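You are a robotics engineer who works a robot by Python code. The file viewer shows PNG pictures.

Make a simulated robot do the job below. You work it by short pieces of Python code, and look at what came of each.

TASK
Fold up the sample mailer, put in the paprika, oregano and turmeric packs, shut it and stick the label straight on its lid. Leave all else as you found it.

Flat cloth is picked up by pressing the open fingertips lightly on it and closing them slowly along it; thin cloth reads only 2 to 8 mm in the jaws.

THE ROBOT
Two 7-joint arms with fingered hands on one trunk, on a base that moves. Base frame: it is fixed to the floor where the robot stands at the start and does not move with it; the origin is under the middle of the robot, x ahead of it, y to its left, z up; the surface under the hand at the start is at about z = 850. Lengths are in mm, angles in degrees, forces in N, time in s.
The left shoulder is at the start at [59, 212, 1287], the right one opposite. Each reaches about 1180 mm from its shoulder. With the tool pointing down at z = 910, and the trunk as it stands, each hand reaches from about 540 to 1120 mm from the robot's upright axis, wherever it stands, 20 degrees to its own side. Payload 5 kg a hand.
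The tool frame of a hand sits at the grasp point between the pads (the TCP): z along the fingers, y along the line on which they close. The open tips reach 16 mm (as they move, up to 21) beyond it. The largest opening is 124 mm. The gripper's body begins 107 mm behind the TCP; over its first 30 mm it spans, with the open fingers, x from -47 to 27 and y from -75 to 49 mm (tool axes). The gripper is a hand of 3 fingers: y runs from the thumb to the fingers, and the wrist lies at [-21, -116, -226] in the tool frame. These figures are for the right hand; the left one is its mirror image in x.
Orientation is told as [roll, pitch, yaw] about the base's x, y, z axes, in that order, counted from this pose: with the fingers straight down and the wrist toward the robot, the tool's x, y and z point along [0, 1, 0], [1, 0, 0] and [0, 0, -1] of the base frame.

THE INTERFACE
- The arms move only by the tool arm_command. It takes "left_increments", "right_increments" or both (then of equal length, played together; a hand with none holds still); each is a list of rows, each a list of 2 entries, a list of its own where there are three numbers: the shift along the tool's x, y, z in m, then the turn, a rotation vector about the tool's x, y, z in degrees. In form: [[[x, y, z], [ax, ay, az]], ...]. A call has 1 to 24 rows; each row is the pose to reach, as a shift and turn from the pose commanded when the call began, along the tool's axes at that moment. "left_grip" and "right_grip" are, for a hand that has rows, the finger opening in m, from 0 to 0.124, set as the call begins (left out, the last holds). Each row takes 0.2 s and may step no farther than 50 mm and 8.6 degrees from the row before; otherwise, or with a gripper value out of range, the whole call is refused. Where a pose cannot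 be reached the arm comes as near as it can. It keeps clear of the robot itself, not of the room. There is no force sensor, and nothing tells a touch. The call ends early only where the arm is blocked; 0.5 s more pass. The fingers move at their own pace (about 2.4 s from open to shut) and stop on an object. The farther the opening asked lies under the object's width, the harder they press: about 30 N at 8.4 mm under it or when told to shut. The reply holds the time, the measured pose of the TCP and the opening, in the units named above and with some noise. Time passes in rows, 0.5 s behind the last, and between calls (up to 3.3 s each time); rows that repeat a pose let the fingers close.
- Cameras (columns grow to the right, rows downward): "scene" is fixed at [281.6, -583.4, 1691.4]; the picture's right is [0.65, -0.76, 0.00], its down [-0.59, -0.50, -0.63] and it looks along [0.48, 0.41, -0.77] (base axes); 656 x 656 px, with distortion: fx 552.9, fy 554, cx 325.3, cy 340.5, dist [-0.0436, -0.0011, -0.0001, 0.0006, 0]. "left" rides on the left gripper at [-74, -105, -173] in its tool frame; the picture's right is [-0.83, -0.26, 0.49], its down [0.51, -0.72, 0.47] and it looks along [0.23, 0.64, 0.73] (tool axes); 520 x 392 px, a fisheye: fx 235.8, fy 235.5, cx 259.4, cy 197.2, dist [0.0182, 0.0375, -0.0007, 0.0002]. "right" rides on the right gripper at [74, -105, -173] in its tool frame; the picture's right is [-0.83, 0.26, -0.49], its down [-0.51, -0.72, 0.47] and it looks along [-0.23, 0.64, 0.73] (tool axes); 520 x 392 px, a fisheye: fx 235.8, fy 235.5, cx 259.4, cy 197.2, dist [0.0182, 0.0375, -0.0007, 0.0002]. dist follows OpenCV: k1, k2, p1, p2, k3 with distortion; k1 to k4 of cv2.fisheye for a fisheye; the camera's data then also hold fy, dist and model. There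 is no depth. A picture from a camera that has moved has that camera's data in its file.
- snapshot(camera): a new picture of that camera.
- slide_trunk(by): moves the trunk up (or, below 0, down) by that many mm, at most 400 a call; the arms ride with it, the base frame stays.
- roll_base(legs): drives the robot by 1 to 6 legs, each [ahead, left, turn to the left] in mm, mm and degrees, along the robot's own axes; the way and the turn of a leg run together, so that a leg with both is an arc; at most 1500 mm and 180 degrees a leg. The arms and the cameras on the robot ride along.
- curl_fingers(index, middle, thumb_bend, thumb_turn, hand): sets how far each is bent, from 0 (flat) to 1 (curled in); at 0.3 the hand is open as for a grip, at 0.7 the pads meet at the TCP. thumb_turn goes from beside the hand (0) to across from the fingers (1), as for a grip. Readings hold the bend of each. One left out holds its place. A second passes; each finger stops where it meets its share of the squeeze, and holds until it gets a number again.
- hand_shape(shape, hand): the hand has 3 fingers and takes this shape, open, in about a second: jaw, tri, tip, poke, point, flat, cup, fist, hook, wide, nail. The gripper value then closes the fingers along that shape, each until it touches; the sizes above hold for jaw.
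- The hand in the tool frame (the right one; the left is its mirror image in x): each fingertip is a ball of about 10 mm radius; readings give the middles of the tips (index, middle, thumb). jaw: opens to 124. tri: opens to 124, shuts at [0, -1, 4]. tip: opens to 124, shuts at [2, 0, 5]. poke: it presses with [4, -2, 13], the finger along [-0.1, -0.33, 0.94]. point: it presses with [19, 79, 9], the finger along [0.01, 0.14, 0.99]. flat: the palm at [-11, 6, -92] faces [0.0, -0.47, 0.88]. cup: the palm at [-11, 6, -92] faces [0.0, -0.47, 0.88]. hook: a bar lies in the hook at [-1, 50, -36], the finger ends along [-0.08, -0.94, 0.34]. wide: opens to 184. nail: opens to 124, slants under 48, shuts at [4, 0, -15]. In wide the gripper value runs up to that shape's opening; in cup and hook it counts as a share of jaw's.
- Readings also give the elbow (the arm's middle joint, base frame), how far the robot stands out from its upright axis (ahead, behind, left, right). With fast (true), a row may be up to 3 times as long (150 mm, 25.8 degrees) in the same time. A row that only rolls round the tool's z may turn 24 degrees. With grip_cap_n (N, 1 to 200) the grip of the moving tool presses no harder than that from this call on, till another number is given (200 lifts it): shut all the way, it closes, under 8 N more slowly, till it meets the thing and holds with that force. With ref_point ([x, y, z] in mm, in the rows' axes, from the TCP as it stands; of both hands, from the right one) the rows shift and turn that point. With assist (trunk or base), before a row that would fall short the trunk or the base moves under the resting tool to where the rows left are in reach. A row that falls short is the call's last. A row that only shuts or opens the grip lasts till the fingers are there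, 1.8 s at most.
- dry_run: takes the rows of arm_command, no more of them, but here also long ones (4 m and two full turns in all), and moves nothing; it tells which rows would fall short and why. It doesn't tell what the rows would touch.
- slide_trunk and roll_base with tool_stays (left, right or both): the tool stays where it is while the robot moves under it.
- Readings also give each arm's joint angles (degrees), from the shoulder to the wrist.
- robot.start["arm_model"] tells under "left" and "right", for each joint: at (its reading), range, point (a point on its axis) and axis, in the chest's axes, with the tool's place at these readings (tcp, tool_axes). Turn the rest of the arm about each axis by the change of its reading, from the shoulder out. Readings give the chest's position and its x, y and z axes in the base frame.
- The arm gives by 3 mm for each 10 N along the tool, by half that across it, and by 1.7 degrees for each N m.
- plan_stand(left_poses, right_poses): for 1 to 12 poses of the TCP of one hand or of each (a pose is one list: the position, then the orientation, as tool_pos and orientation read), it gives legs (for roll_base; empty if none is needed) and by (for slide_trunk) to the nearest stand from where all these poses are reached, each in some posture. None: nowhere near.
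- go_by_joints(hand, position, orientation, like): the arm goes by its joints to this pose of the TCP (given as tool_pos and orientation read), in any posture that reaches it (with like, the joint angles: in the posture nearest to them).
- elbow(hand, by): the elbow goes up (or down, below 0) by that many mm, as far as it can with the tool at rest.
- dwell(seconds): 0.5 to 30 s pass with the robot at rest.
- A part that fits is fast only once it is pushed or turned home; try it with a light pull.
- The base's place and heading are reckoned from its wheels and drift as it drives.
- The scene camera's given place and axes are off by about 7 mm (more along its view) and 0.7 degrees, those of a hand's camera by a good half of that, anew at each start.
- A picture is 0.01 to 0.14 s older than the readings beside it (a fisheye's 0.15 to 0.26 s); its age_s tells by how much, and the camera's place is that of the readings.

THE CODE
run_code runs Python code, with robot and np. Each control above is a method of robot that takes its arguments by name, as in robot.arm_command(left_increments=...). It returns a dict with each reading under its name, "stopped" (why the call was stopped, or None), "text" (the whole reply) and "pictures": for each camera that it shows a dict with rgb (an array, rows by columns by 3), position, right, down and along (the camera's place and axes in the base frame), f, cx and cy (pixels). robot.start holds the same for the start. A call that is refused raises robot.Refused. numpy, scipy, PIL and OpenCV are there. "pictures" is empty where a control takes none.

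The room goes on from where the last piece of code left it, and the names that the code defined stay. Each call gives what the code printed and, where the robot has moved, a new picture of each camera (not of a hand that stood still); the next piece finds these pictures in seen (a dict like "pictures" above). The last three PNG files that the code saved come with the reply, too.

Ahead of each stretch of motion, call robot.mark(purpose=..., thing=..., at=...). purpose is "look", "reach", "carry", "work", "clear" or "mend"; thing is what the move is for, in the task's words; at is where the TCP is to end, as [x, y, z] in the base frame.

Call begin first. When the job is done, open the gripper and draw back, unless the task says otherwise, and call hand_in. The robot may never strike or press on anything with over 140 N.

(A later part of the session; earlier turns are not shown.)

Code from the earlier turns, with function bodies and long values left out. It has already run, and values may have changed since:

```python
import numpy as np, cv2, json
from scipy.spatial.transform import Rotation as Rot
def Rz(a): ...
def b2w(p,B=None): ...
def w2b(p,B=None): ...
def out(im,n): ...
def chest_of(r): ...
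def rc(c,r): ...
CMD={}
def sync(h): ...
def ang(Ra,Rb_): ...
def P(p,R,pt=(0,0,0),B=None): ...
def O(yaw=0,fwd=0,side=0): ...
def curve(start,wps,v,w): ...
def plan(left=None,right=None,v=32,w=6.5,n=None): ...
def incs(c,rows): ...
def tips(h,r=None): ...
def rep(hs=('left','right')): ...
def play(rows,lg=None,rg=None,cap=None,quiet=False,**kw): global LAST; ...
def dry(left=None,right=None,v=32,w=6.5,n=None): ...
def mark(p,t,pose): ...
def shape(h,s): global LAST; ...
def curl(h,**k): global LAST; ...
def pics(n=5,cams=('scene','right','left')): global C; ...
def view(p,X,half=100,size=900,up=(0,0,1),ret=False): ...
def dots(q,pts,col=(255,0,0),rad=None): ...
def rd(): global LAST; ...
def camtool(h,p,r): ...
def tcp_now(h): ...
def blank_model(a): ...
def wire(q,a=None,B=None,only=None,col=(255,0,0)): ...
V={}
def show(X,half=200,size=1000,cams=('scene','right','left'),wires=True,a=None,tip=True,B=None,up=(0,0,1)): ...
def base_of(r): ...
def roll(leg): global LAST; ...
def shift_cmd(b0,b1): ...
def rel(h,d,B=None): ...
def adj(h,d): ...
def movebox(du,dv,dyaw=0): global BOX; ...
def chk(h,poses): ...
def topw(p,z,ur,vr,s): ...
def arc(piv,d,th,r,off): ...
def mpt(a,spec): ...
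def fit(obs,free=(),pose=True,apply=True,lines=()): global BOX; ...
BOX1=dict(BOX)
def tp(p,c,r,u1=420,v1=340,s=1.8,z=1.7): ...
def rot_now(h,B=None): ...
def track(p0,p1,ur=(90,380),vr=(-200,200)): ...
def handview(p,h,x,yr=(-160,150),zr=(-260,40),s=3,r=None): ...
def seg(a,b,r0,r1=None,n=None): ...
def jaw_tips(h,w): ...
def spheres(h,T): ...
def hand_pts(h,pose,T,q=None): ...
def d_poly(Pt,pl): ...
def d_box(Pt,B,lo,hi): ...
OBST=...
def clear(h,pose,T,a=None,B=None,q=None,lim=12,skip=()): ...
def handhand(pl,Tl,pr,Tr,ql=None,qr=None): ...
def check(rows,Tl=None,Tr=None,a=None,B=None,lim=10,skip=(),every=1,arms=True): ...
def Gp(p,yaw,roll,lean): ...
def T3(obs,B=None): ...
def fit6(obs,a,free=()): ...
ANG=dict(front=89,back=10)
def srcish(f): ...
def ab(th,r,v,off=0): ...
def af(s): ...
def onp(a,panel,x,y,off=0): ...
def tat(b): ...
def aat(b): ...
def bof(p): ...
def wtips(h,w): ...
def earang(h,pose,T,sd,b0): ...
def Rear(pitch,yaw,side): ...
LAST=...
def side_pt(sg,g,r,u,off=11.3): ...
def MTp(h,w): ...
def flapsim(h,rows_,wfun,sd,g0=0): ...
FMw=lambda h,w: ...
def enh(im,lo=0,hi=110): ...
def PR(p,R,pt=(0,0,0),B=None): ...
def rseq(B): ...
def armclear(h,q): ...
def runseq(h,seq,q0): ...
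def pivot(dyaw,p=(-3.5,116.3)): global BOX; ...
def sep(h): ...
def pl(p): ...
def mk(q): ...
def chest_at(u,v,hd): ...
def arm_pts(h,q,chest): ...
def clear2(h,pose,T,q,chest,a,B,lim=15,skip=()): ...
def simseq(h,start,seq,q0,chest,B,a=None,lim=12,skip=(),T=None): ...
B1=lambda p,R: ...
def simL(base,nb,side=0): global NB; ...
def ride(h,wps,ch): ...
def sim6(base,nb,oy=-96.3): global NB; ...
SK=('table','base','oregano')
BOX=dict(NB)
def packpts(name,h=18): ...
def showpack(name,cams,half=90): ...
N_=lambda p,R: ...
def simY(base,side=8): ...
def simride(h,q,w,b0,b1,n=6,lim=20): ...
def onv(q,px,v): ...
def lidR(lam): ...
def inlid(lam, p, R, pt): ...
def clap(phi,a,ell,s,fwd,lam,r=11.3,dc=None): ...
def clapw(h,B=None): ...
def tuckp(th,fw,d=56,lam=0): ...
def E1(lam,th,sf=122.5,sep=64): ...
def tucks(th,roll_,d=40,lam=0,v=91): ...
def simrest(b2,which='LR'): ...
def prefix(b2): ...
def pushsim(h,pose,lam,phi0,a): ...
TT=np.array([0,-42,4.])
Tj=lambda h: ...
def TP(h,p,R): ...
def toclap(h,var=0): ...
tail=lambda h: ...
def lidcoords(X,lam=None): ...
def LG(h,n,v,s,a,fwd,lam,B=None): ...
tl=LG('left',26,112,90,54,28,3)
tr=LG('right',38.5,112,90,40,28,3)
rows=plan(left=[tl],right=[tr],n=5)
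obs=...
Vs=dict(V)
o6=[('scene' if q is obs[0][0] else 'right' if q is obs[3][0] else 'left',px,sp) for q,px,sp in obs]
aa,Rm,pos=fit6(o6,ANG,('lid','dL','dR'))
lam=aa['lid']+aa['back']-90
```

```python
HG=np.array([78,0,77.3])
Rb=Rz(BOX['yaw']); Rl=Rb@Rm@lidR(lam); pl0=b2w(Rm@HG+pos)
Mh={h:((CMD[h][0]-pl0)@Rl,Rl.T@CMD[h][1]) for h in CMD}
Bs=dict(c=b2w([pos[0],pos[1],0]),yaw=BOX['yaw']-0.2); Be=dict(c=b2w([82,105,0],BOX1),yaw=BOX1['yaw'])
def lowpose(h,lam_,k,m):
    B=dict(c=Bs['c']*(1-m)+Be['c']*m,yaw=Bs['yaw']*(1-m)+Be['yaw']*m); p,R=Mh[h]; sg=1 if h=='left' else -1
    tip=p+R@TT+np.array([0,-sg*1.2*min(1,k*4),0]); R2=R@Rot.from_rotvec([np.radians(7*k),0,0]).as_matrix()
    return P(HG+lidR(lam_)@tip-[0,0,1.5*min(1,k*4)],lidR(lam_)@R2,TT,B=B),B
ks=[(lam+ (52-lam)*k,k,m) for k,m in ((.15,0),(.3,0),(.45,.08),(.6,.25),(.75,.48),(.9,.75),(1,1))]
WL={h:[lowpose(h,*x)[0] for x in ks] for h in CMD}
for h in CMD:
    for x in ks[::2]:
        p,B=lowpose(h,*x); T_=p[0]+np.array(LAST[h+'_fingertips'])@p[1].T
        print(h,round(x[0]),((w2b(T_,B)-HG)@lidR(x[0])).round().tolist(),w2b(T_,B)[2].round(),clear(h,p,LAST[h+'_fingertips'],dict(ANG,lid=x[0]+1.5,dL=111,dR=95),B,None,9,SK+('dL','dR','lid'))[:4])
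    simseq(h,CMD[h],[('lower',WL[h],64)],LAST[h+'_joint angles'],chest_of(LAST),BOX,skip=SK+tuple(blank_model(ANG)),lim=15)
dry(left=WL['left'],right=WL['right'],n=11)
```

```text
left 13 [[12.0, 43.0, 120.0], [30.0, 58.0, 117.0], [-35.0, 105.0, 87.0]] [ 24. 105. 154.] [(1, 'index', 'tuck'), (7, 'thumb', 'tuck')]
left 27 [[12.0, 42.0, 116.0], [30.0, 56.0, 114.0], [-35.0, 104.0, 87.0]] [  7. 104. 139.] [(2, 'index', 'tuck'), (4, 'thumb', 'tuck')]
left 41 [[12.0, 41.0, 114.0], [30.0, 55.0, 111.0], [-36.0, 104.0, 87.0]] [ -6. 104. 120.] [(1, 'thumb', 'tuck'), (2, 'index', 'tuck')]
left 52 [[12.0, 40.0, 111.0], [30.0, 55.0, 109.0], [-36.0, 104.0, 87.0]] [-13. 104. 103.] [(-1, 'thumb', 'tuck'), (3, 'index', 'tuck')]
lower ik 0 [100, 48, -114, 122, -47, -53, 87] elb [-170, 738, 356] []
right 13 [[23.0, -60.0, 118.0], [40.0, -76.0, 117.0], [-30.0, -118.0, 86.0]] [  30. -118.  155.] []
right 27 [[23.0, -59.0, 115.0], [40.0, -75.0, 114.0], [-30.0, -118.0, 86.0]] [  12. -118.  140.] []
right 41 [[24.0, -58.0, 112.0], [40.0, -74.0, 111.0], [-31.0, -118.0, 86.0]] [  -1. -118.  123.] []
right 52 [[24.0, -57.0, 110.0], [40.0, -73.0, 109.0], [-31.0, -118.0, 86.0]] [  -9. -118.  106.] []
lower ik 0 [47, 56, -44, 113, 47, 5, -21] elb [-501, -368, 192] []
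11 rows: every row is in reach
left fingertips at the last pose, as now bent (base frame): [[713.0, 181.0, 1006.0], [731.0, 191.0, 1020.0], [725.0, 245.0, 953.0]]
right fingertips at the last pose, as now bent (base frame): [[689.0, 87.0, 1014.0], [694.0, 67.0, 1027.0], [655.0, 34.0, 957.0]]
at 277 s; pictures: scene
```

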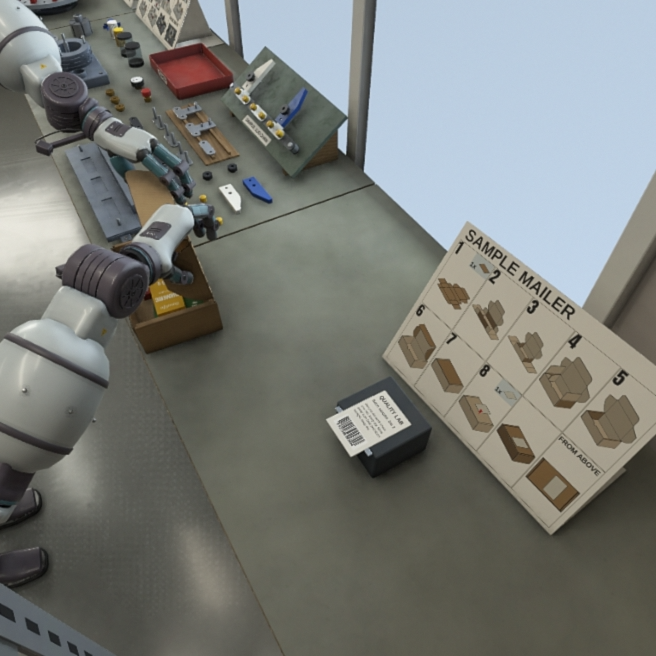

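```python
def lowpose(h,lam_,k,m):
    B=dict(c=Bs['c']*(1-m)+Be['c']*m,yaw=Bs['yaw']*(1-m)+Be['yaw']*m); p,R=Mh[h]; sg=1 if h=='left' else -1
    tip=p+R@TT+np.array([0,-sg*1.2*min(1,k*4),0])
    return P(HG+lidR(lam_)@tip-[0,0,1.5*min(1,k*4)],lidR(lam_)@R,TT,B=B),B
WL={h:[lowpose(h,*x)[0] for x in ks] for h in CMD}
for h in CMD:
    p,B=lowpose(h,*ks[-1]); print(h,clear(h,p,LAST[h+'_fingertips'],dict(ANG,lid=53.5,dL=111,dR=95),B,None,12,SK+('dL','dR','lid'))[:5])
    simseq(h,CMD[h],[('lower',WL[h],64)],LAST[h+'_joint angles'],chest_of(LAST),BOX,skip=SK+tuple(blank_model(ANG)),lim=15)
rows=plan(left=WL['left'],right=WL['right'],n=12)
mark('work','sample mailer (lower the lid)',WL['right'][-1])
play(rows)
BOX=dict(Be); ANG.update(lid=53.5,dL=108,dR=95); rep()
pics(3)
show([0,0,100],half={'scene':210,'right':200,'left':200})
```

```text
left [(0, 'index', 'tuck'), (8, 'thumb', 'tuck')]
lower ik 0 [93, 50, -108, 120, -61, -49, 93] elb [-193, 755, 322] []
right [(10, 'index', 'tuck')]
lower ik 0 [52, 59, -53, 110, 44, 18, -17] elb [-493, -381, 217] []
["left joints allow a turn about the tool's z of: [90.0, -220.0]", "right joints allow a turn about the tool's z of: [190.0, -100.0]"]
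left tcp [ 15.8  66.4 133.8] err [-0.2  1.4 -2. ] aerr 0.3 w 64.0 bend [0.5, 0.49, 0.49, 1.0] 
   tips(box) [[21.3, 31.9, 156.6], [33.2, 48.2, 170.9], [14.0, 93.5, 100.9]] tool [[-9.3, 40.3, 5.0], [15.4, 41.7, 5.8], [0.3, -42.5, 4.0]] 
   q [89.7, 50.9, -104.3, 119.6, -61.0, -46.8, 92.2] elb [-317.  609.  310.]
right tcp [  41.2 -104.2  140.5] err [ 1.  -0.4 -1.1] aerr 0.1 w 63.5 bend [0.5, 0.49, 0.49, 1.0] 
   tips(box) [[42.3, -71.4, 167.0], [55.2, -85.9, 179.1], [43.6, -129.2, 104.9]] tool [[7.2, 41.2, 5.2], [-15.7, 41.8, 5.4], [0.6, -43.4, 4.3]] 
   q [54.9, 60.1, -57.2, 109.7, 49.3, 19.7, -21.1] elb [-473. -560.  230.]
left tcp [-13.   79.2 133.8] err [-0.   1.4 -2. ] aerr 0.3 w 64.0 bend [0.5, 0.49, 0.49, 1.0] 
   tips(box) [[-11.4, 44.4, 156.6], [2.3, 59.2, 170.9], [-11.8, 106.4, 100.9]] tool [[-9.3, 40.3, 5.0], [15.4, 41.7, 5.8], [0.3, -42.5, 4.0]] 
   q [89.7, 50.9, -104.3, 119.6, -61.0, -46.8, 92.2] elb [-284.  655.  310.]
right tcp [ -6.7 -93.1 140.5] err [ 1.  -0.5 -1.1] aerr 0.1 w 63.5 bend [0.5, 0.49, 0.49, 1.0] 
   tips(box) [[-2.0, -60.7, 167.0], [9.3, -76.5, 179.1], [-7.0, -118.3, 104.9]] tool [[7.2, 41.2, 5.2], [-15.7, 41.8, 5.4], [0.6, -43.4, 4.3]] 
   q [54.9, 60.1, -57.2, 109.7, 49.3, 19.7, -21.1] elb [-568. -489.  230.]
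at 280 s; pictures: scene, right, left, a.png, b.png, c.png
```

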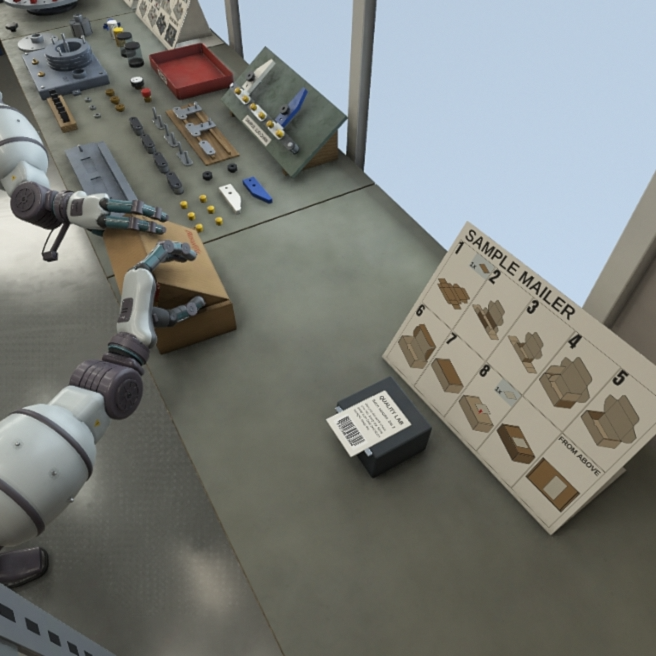

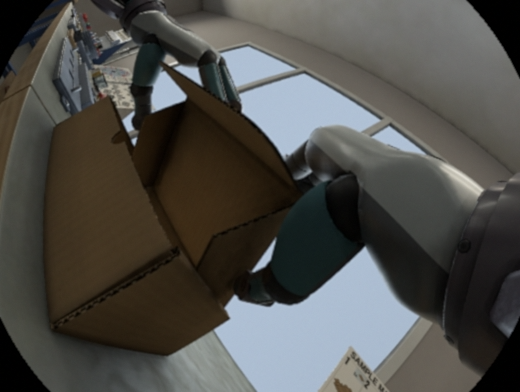

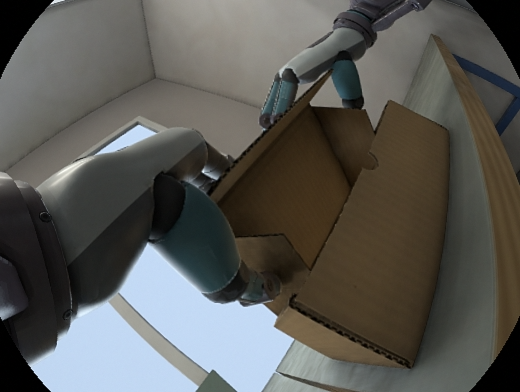

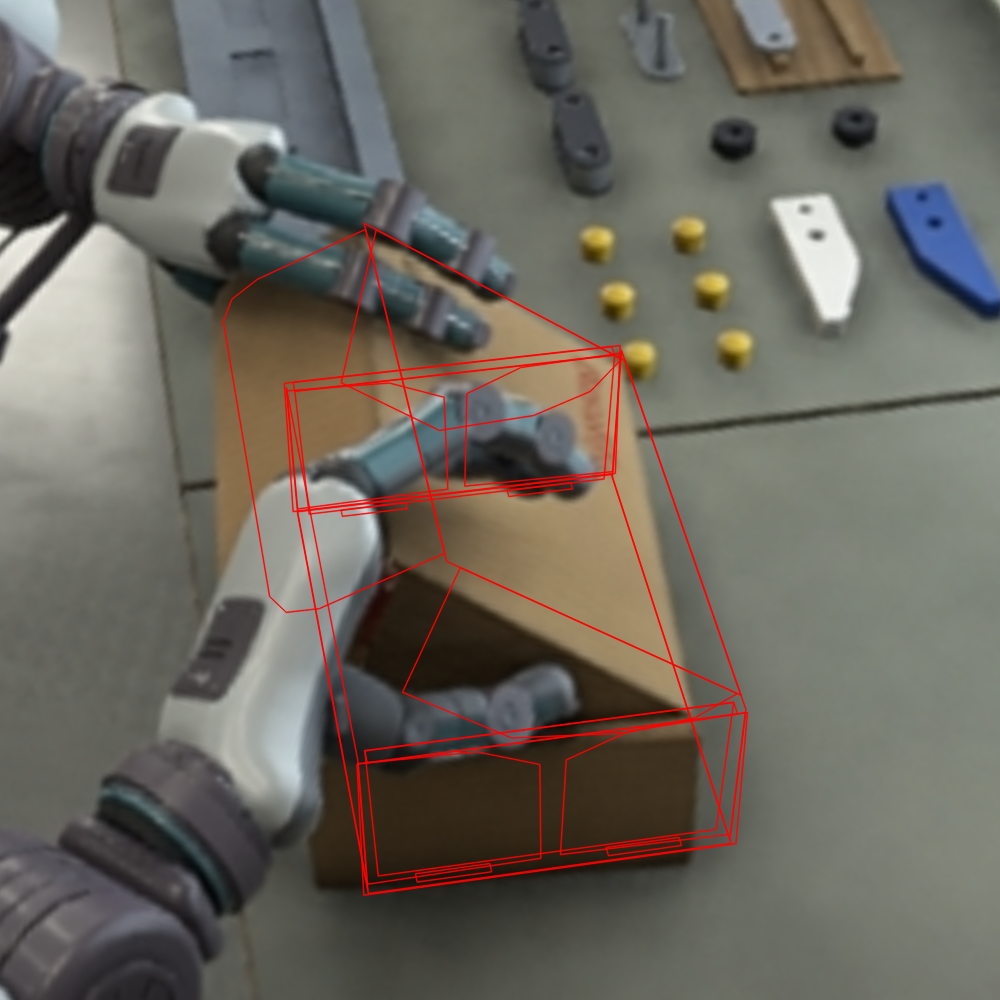

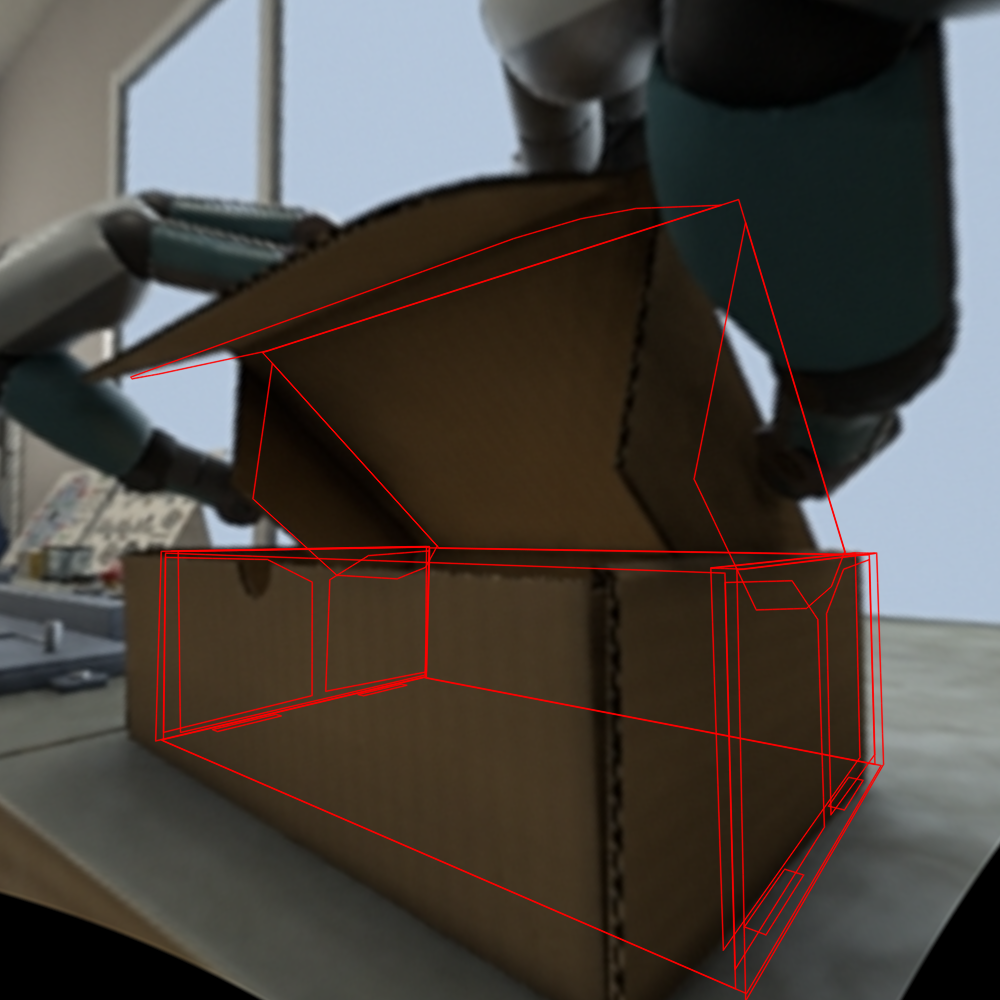

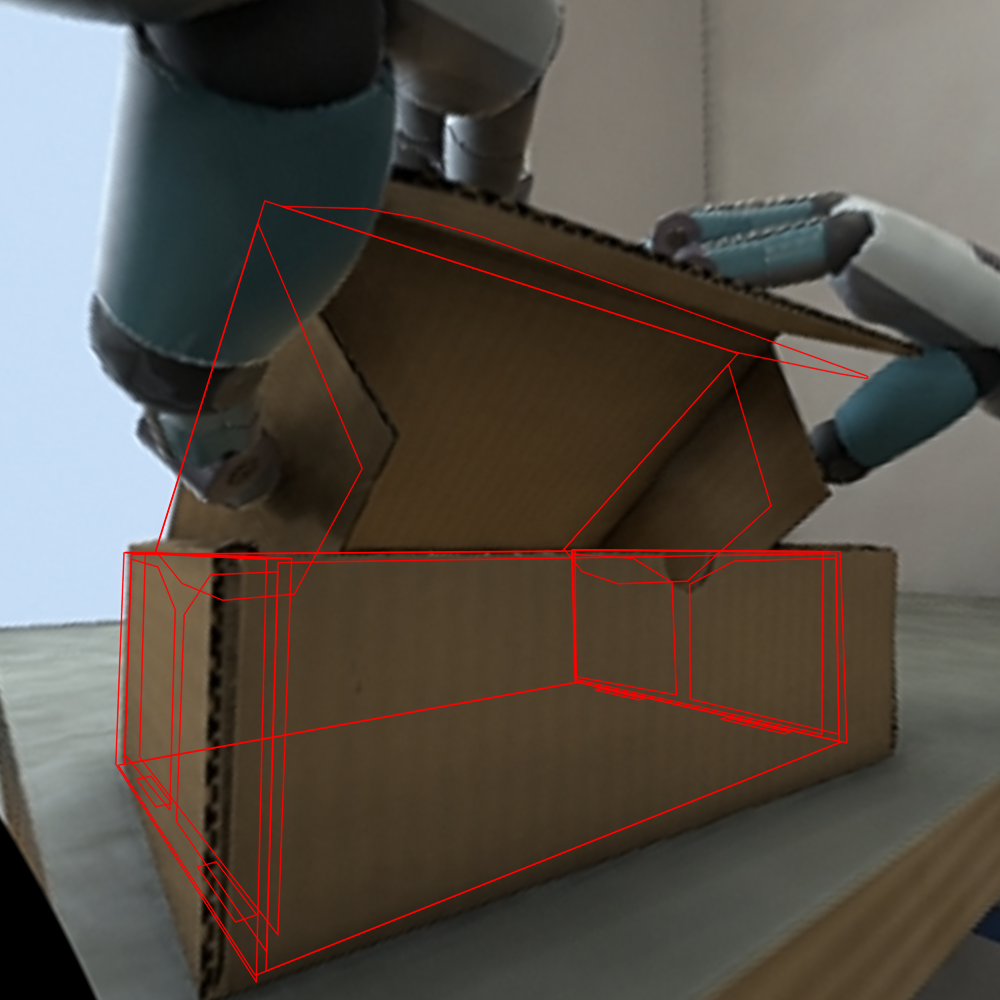

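```python
obs=[('scene',(316,886),('oR',3)),('scene',(691,863),('oR',0)),('scene',(697,724),('oR',1)),('scene',(393,563),('tuck',7)),
('right',(125,553),('oL',1)),('right',(127,738),('oL',0)),('right',(615,570),('oR',2)),('right',(860,556),('oR',1)),('right',(235,352),('lid',1)),
('left',(215,545),('oL',1)),('left',(130,545),('oL',2)),('left',(893,548),('oR',2)),('left',(895,750),('oR',3)),('left',(775,340),('lid',2))]
for cams in (['scene'],['right'],['left'],['scene','right','left']):
    print(cams); 
    try: fit6([o for o in obs if o[0] in cams],ANG,('lid',))
    except Exception as e: print(e)
for k,n in zip(('scene','right','left'),'abc'): out(V[k]['rgb'],n+'.png')
```

```text
['scene']
pos [ -9.2  14.5 -22.9] rpy [-2.8  1.5 -3.8] {'lid': np.float64(57.3)} [0.9 1.5 1.6 1. ]
['right']
pos [-16.3   6.5  -0.2] rpy [-0.1  0.  -4.1] {'lid': np.float64(53.4)} [1.6 1.5 0.5 0.6 0.1]
['left']
pos [-14.4   4.9   2.4] rpy [ 0.1  0.3 -4.3] {'lid': np.float64(55.0)} [0.5 0.5 2.2 1.8 1.3]
['scene', 'right', 'left']
pos [-14.8   4.4   0.3] rpy [ 0.3  0.4 -3.2] {'lid': np.float64(54.6)} [3.2 5.6 1.5 4.7 3.8 0.4 5.  2.1 0.8 3.4 2.3 3.  3.3 1.6]
at 280 s; pictures: a.png, b.png, c.png
```

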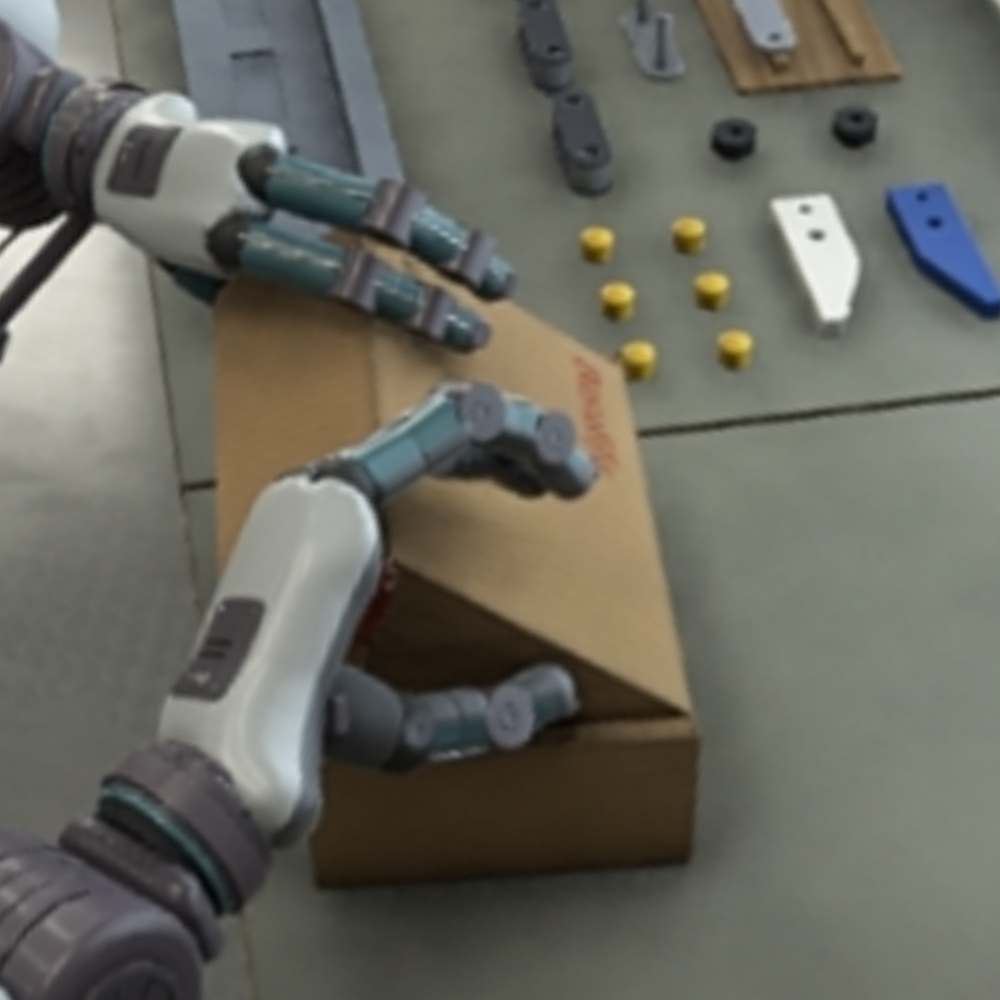

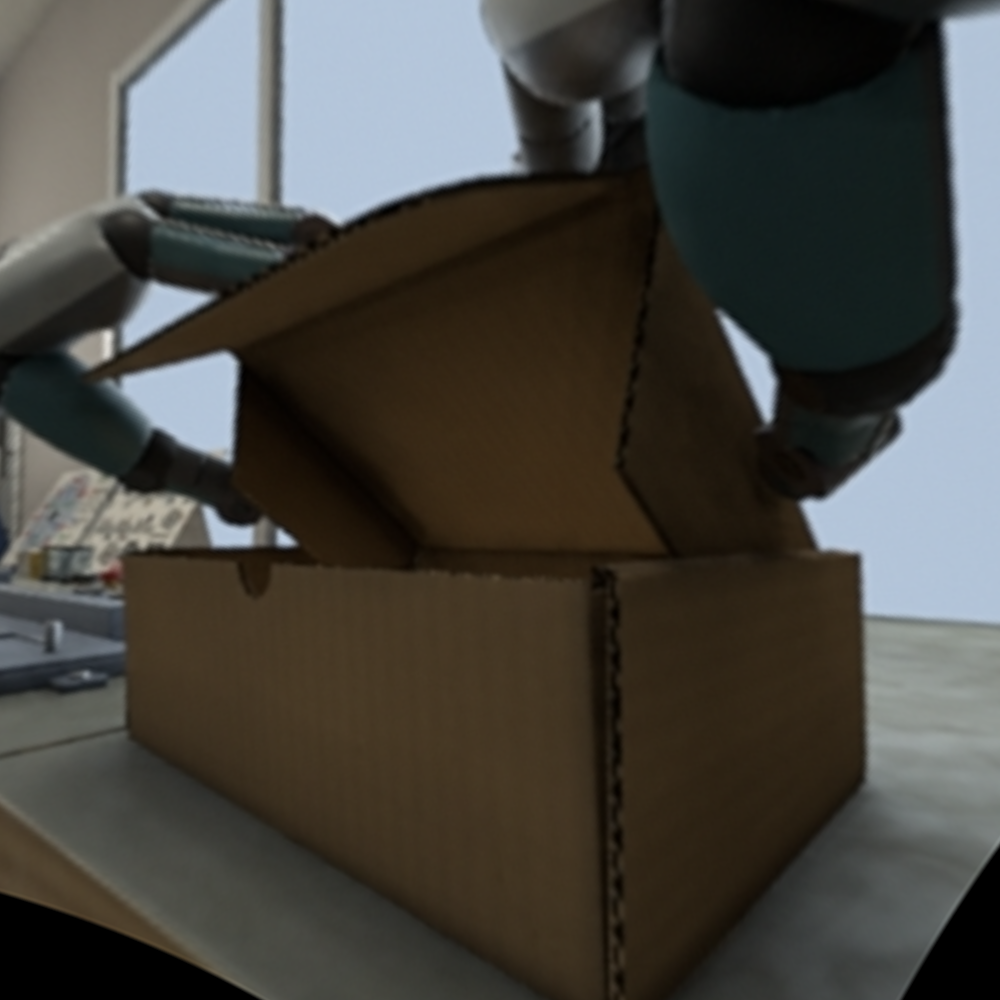

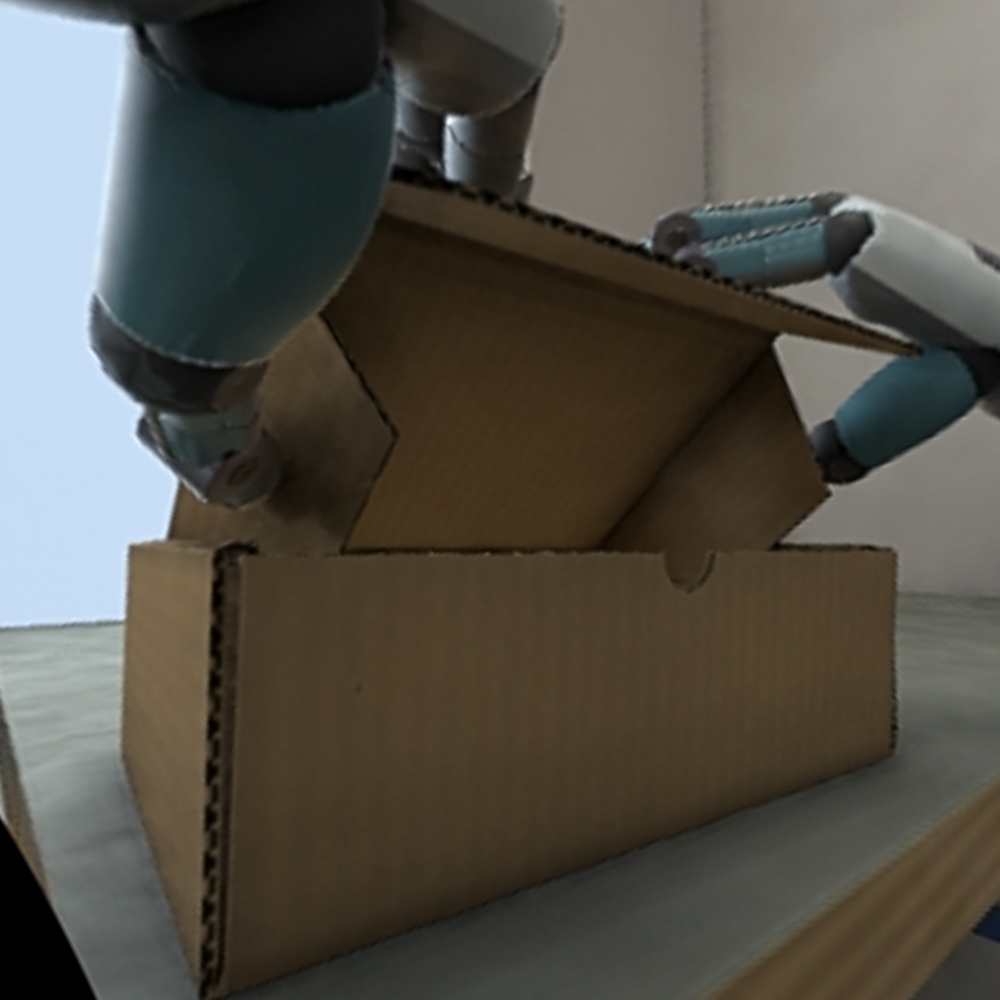

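```python
movebox(-15,5,-3.9); ANG.update(lid=54.5)
print(w2b(BOX['c'],BOX1))
for h in ('left','right'):
    print(h,w2b(tips(h)).round(1).tolist(), lidcoords(tips(h)).round(1).tolist(), sep(h))
    Rb=Rz(-BOX['yaw'])@CMD[h][1]; print(w2b(CMD[h][0]).round(1), Rb.round(2))
pics(2); show([0,0,80],{'scene':230,'right':200,'left':200})
print(SK, list(OBST))
```

```text
[ 67. 110.   0.]
left [[0.9, 39.5, 156.6], [13.6, 55.3, 170.9], [-3.7, 101.4, 100.9]] [[16.9, 39.5, 109.3], [36.0, 55.3, 107.8], [-30.3, 101.4, 79.5]] 83.5
[ -2.9  72.8 135.8] [[ 0.47  0.1   0.87]
 [ 0.69 -0.66 -0.3 ]
 [ 0.55  0.74 -0.38]]
right [[17.5, -64.6, 167.0], [29.8, -79.6, 179.1], [16.4, -122.4, 104.9]] [[35.2, -64.6, 102.3], [52.3, -79.6, 99.8], [-15.1, -122.4, 65.8]] 84.9
[ 14.  -96.9 141.6] [[-0.53  0.05  0.85]
 [ 0.68  0.63  0.39]
 [-0.51  0.78 -0.36]]
('table', 'base', 'oregano') ['table', 'dispenser', 'label', 'oregano', 'studs', 'parts', 'plate', 'shelf', 'display', 'display2']
at 280 s; pictures: a.png, b.png, c.png
```

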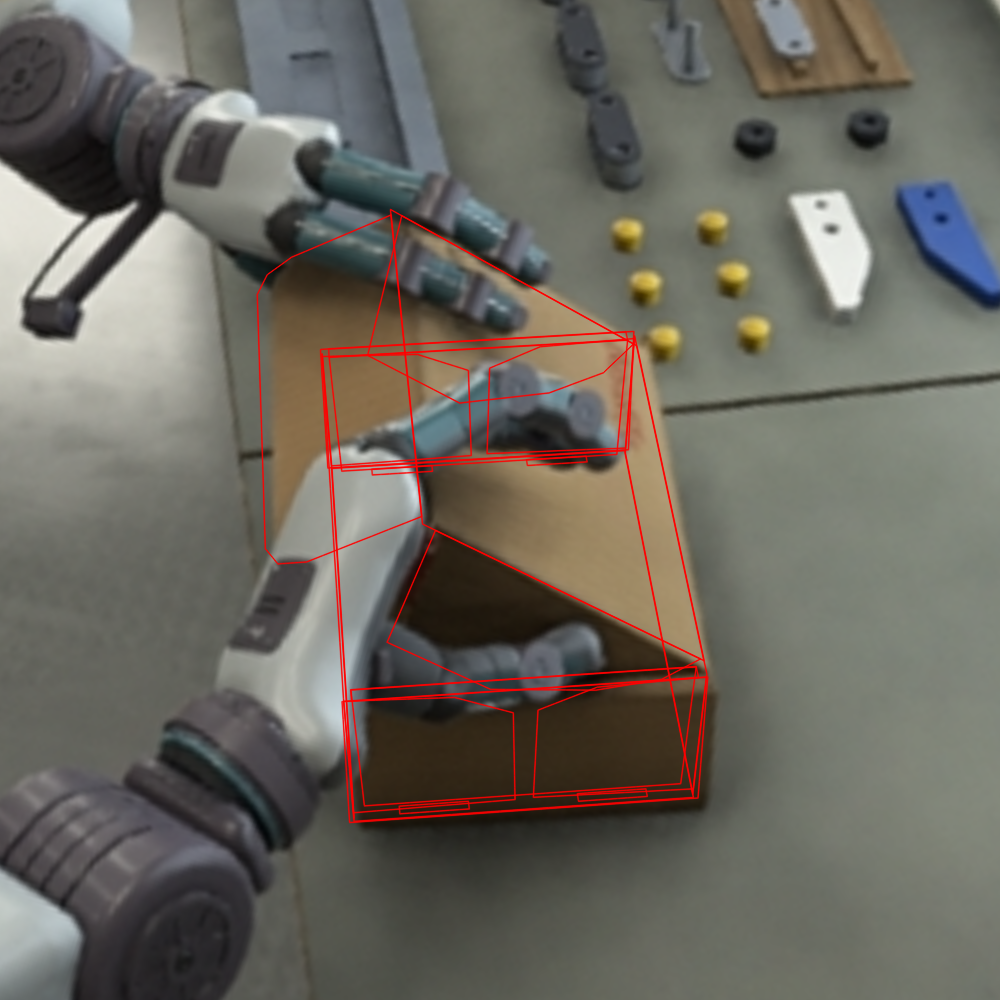

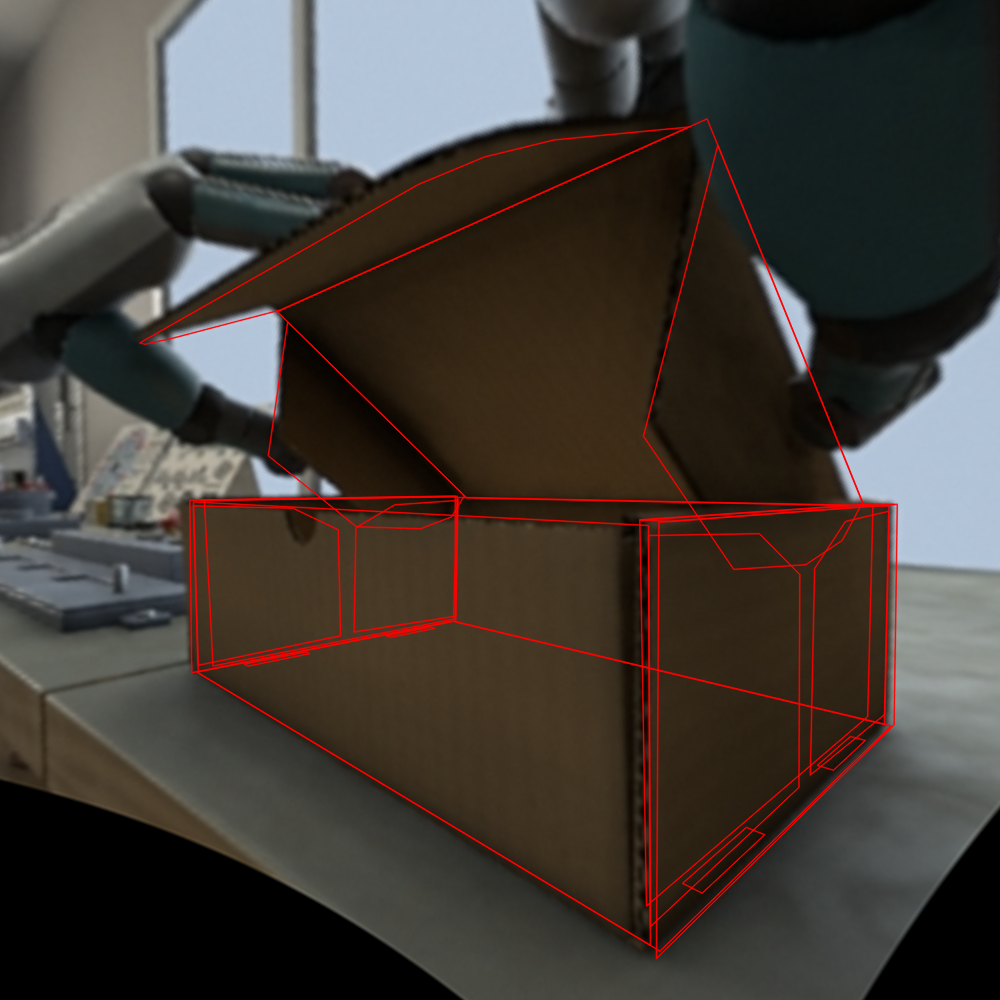

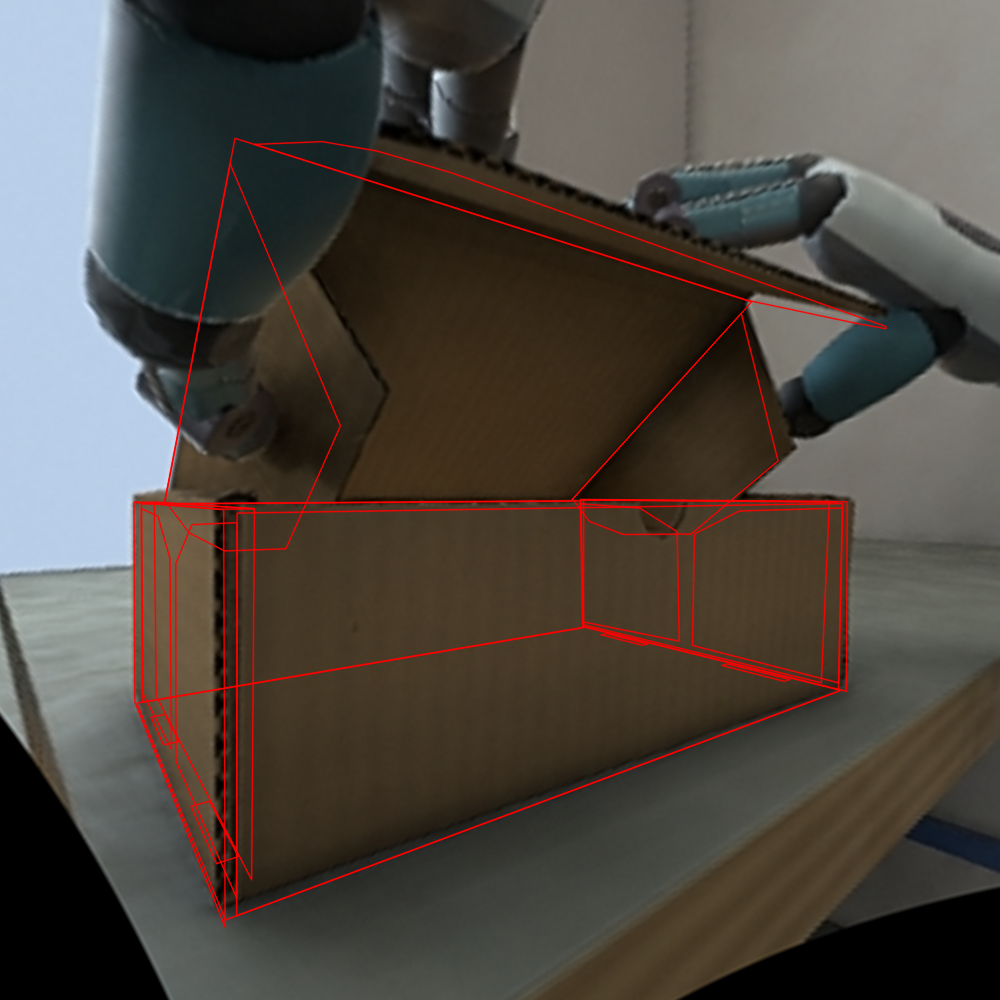

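```python
ANG.update(lid=53,dL=118,dR=92,tuck=60)
def sh(ps,d): return (ps[0]+Rz(BOX['yaw'])@np.array(d,float),ps[1])
def desc(ps):
    Rb=Rz(-BOX['yaw'])@ps[1]; return w2b(ps[0]).round(0).tolist(), Rb[:,2].round(2).tolist(), Rb[:,1].round(2).tolist()
for lam,th in ((51,55),(53,60),(55,108),(68,108),(80,98),(90,80)):
    e=E1(lam,th); print(lam,th,desc(e), w2b(jaw_tips('right',44)@e[1].T+e[0]).round(0).tolist())
Tr=(tips('right')-CMD['right'][0])@CMD['right'][1]; Tl=(tips('left')-CMD['left'][0])@CMD['left'][1]
print(Tr.round(1),Tl.round(1))
print({k:LAST[k] for k in LAST if 'open' in k or 'shape' in k or 'bend' in k})
```

```text
51 55 ([-41.0, -0.0, 173.0], [-0.15, -0.0, -0.99], [0.99, 0.0, -0.15]) [[-10.0, 8.0, 163.0], [-10.0, -16.0, 163.0], [-73.0, -0.0, 174.0]]
53 60 ([-45.0, 0.0, 167.0], [-0.07, -0.0, -1.0], [1.0, -0.0, -0.07]) [[-13.0, 9.0, 160.0], [-13.0, -15.0, 160.0], [-77.0, 0.0, 165.0]]
55 108 ([-45.0, -0.0, 143.0], [0.56, -0.0, -0.83], [0.83, -0.0, 0.56]) [[-16.0, 8.0, 157.0], [-16.0, -16.0, 157.0], [-70.0, -0.0, 122.0]]
68 108 ([-57.0, -0.0, 114.0], [0.73, -0.0, -0.68], [0.68, -0.0, 0.73]) [[-31.0, 8.0, 134.0], [-31.0, -16.0, 134.0], [-76.0, -0.0, 88.0]]
80 98 ([-65.0, 0.0, 89.0], [0.76, -0.0, -0.65], [0.65, -0.0, 0.76]) [[-41.0, 8.0, 110.0], [-41.0, -15.0, 110.0], [-83.0, 0.0, 62.0]]
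90 80 ([-70.0, -0.0, 69.0], [0.72, -0.0, -0.7], [0.7, 0.0, 0.72]) [[-45.0, 8.0, 89.0], [-45.0, -16.0, 89.0], [-90.0, -0.0, 43.0]]
[[  7.   40.1   6.2]
 [-15.9  40.7   6.5]
 [  0.3 -44.5   5.4]] [[ -9.5  37.9   5.3]
 [ 15.2  39.2   6.3]
 [ -0.  -44.9   4.2]]
{'left_shape': 'wide', 'left_bend': [0.5, 0.49, 0.49, 1.0], 'right_shape': 'wide', 'right_bend': [0.5, 0.49, 0.49, 1.0]}
at 280 s; pictures: none, as the robot has not moved
```

```python
L1=sh(CMD['left'],[0,20,0])
EV=-8
def E(lam,th,**k): return sh(E1(lam,th,**k),[0,EV,0])
r1=sh(CMD['right'],[-6,-28,18])
wR=[r1+(22,),N_([-35,-120,196],O(18,42)),sh(E(53,60),[0,-22,24]),E(53,60)+(18,)]
q=simseq('right',CMD['right'],[('toTuck',wR,52)],LAST['right_joint angles'],chest_of(LAST),BOX,skip=SK,lim=14)
Tt,f=curve(CMD['right'],wR,32,6.5); print(Tt)
for s in np.linspace(0,1,13): print(round(s,2),desc(f(s))[0],handhand(L1,jaw_tips('left',64),f(s),jaw_tips('right',48)),clear('right',f(s),jaw_tips('right',56),skip=SK,lim=10)[:3])
```

```text
toTuck ik 0 [62, 22, -34, 120, 25, -111, 41] elb [-304, -164, 116] [((-2, np.float64(1.0)), 'index_tip', 'lid'), ((-2, np.float64(1.0)), 'middle_tip', 'lid'), ((-1, np.float64(1.0)), 'thumb_tip', 'tuck'), ((5, np.float64(1.0)), 'thumb', 'tuck'), ((8, np.float64(1.0)), 'index', 'lid'), ((8, np.float64(1.0)), 'middle', 'lid')]
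17.96521276307782
0.0 [14.0, -97.0, 142.0] (97, 'index', 'index') [(-1, 'thumb_tip', 'dR'), (2, 'thumb', 'dR'), (6, 'thumb_tip', 'lid')]
0.08 [8.0, -125.0, 159.0] (125, 'index', 'index') []
0.17 [-3.0, -128.0, 171.0] (133, 'index', 'index') []
0.25 [-14.0, -129.0, 181.0] (139, 'index', 'index') []
0.33 [-24.0, -128.0, 190.0] (142, 'index', 'index_tip') []
0.42 [-32.0, -124.0, 195.0] (142, 'index', 'index_tip') []
0.5 [-36.0, -118.0, 196.0] (139, 'index', 'index_tip') []
0.58 [-38.0, -106.0, 196.0] (127, 'index', 'index_tip') [(3, 'thumb_tip', 'tuck'), (9, 'thumb', 'tuck')]
0.67 [-41.0, -88.0, 195.0] (109, 'index', 'index_tip') [(7, 'thumb_tip', 'tuck')]
0.75 [-42.0, -67.0, 194.0] (89, 'index', 'index_tip') []
0.83 [-44.0, -45.0, 193.0] (69, 'index', 'index_tip') []
0.92 [-45.0, -26.0, 190.0] (51, 'index', 'index_tip') []
1.0 [-45.0, -8.0, 167.0] (32, 'index', 'index') [(-1, 'index_tip', 'lid'), (-1, 'middle_tip', 'lid'), (-1, 'thumb_tip', 'tuck')]
at 280 s; pictures: none, as the robot has not moved
```

```python
print([j['range'] for j in robot.start['arm_model']['right']['joints']] if 'joints' in robot.start['arm_model']['right'] else robot.start['arm_model']['right'].keys())
wR=[r1+(20,),N_([-35,-120,206],O(18,42)),sh(E(53,62),[0,-24,30]),E(53,62)+(16,)]
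rows=plan(right=wR); N=len(rows['right'])
rows['left']=[sh(CMD['left'],[0,20*min(1,(i+1)/2),0]) for i in range(N)]
a={h+'_increments':incs(CMD[h],rows[h]) for h in rows}
print(N,robot.dry_run(**a)['text'])
```

```text
dict_keys(['at', 'range', 'point', 'axis', 'slides', 'tcp', 'tool_axes'])
19 every row is in reach
left fingertips at the last pose, as now bent (base frame): [[714.0, 205.0, 1010.0], [731.0, 215.0, 1024.0], [734.0, 264.0, 953.0]]
right fingertips at the last pose, as now bent (base frame): [[687.0, 153.0, 1010.0], [678.0, 131.0, 1010.0], [607.0, 180.0, 1015.0]]
at 280 s; pictures: scene
```

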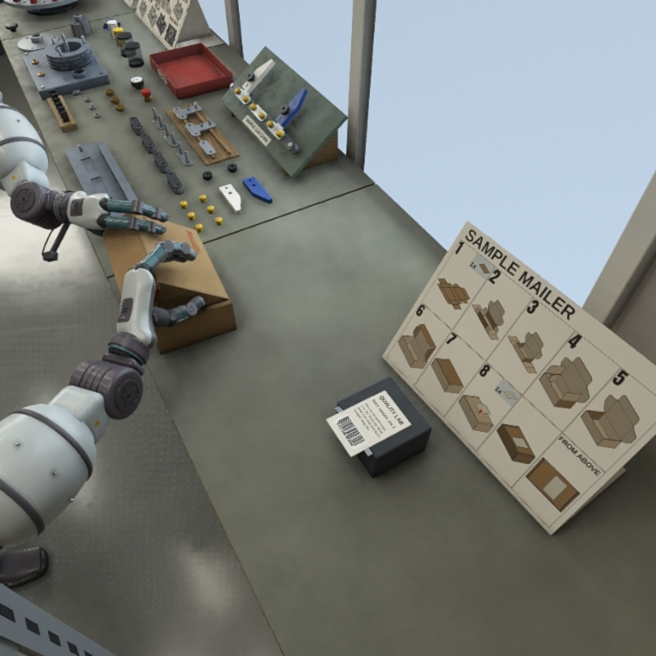

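```python
print(robot.start['arm_model']['right']['range'])
mark('reach','mailer tuck',E(53,62))
play(rows,rg=44)
for h in ('left','right'): print(h,w2b(tips(h)).round(1).tolist(), lidcoords(tips(h)).round(1).tolist(), sep(h))
pics(2); show([0,0,80],{'scene':230,'right':200,'left':200})
```

```text
[[-66.0, 170.0], [-23.0, 147.0], [-147.0, 147.0], [2.0, 144.0], [-164.0, 164.0], [-115.0, 115.0], [-172.0, 172.0]]
["left joints allow a turn about the tool's z of: [80.0, -230.0]", "right joints allow a turn about the tool's z of: [10.0, -230.0]"]
right tcp [-44.7  -7.3 165.2] err [ 0.1  0.7 -1.4] aerr 0.3 w 44.5 bend [0.56, 0.55, 0.56, 1.0] 
   tips(box) [[-12.6, 0.8, 158.6], [-13.4, -23.3, 158.1], [-77.3, -7.2, 163.8]] tool [[8.1, 32.3, 5.2], [-16.0, 31.6, 5.7], [0.1, -32.5, 2.8]] 
   q [57.0, 14.8, -27.9, 121.0, 16.2, -112.7, 32.5] elb [-370. -247.   80.]
left tcp [ -4.   93.1 136.1] err [-1.1  0.4  0.3] aerr 0.1 w 64.2 bend [0.49, 0.49, 0.49, 1.0] 
   tips(box) [[1.1, 58.8, 160.2], [12.5, 74.3, 173.3], [-4.6, 120.4, 103.2]] tool [[-7.8, 41.2, 5.4], [15.4, 41.7, 5.8], [0.3, -42.5, 4.0]] 
   q [89.2, 53.2, -103.8, 120.0, -63.1, -45.6, 94.0] elb [-324.  645.  312.]
left [[1.1, 58.8, 160.2], [12.5, 74.3, 173.3], [-4.6, 120.4, 103.2]] [[17.0, 58.8, 111.8], [34.3, 74.3, 111.0], [-31.1, 120.4, 80.8]] 84.0
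right [[-12.6, 0.8, 158.6], [-13.4, -23.3, 158.1], [-77.3, -7.2, 163.8]] [[7.2, 0.8, 121.5], [6.4, -23.3, 121.8], [-29.0, -7.2, 175.4]] 64.4
at 285 s; pictures: scene, right, left, a.png, b.png, c.png
```

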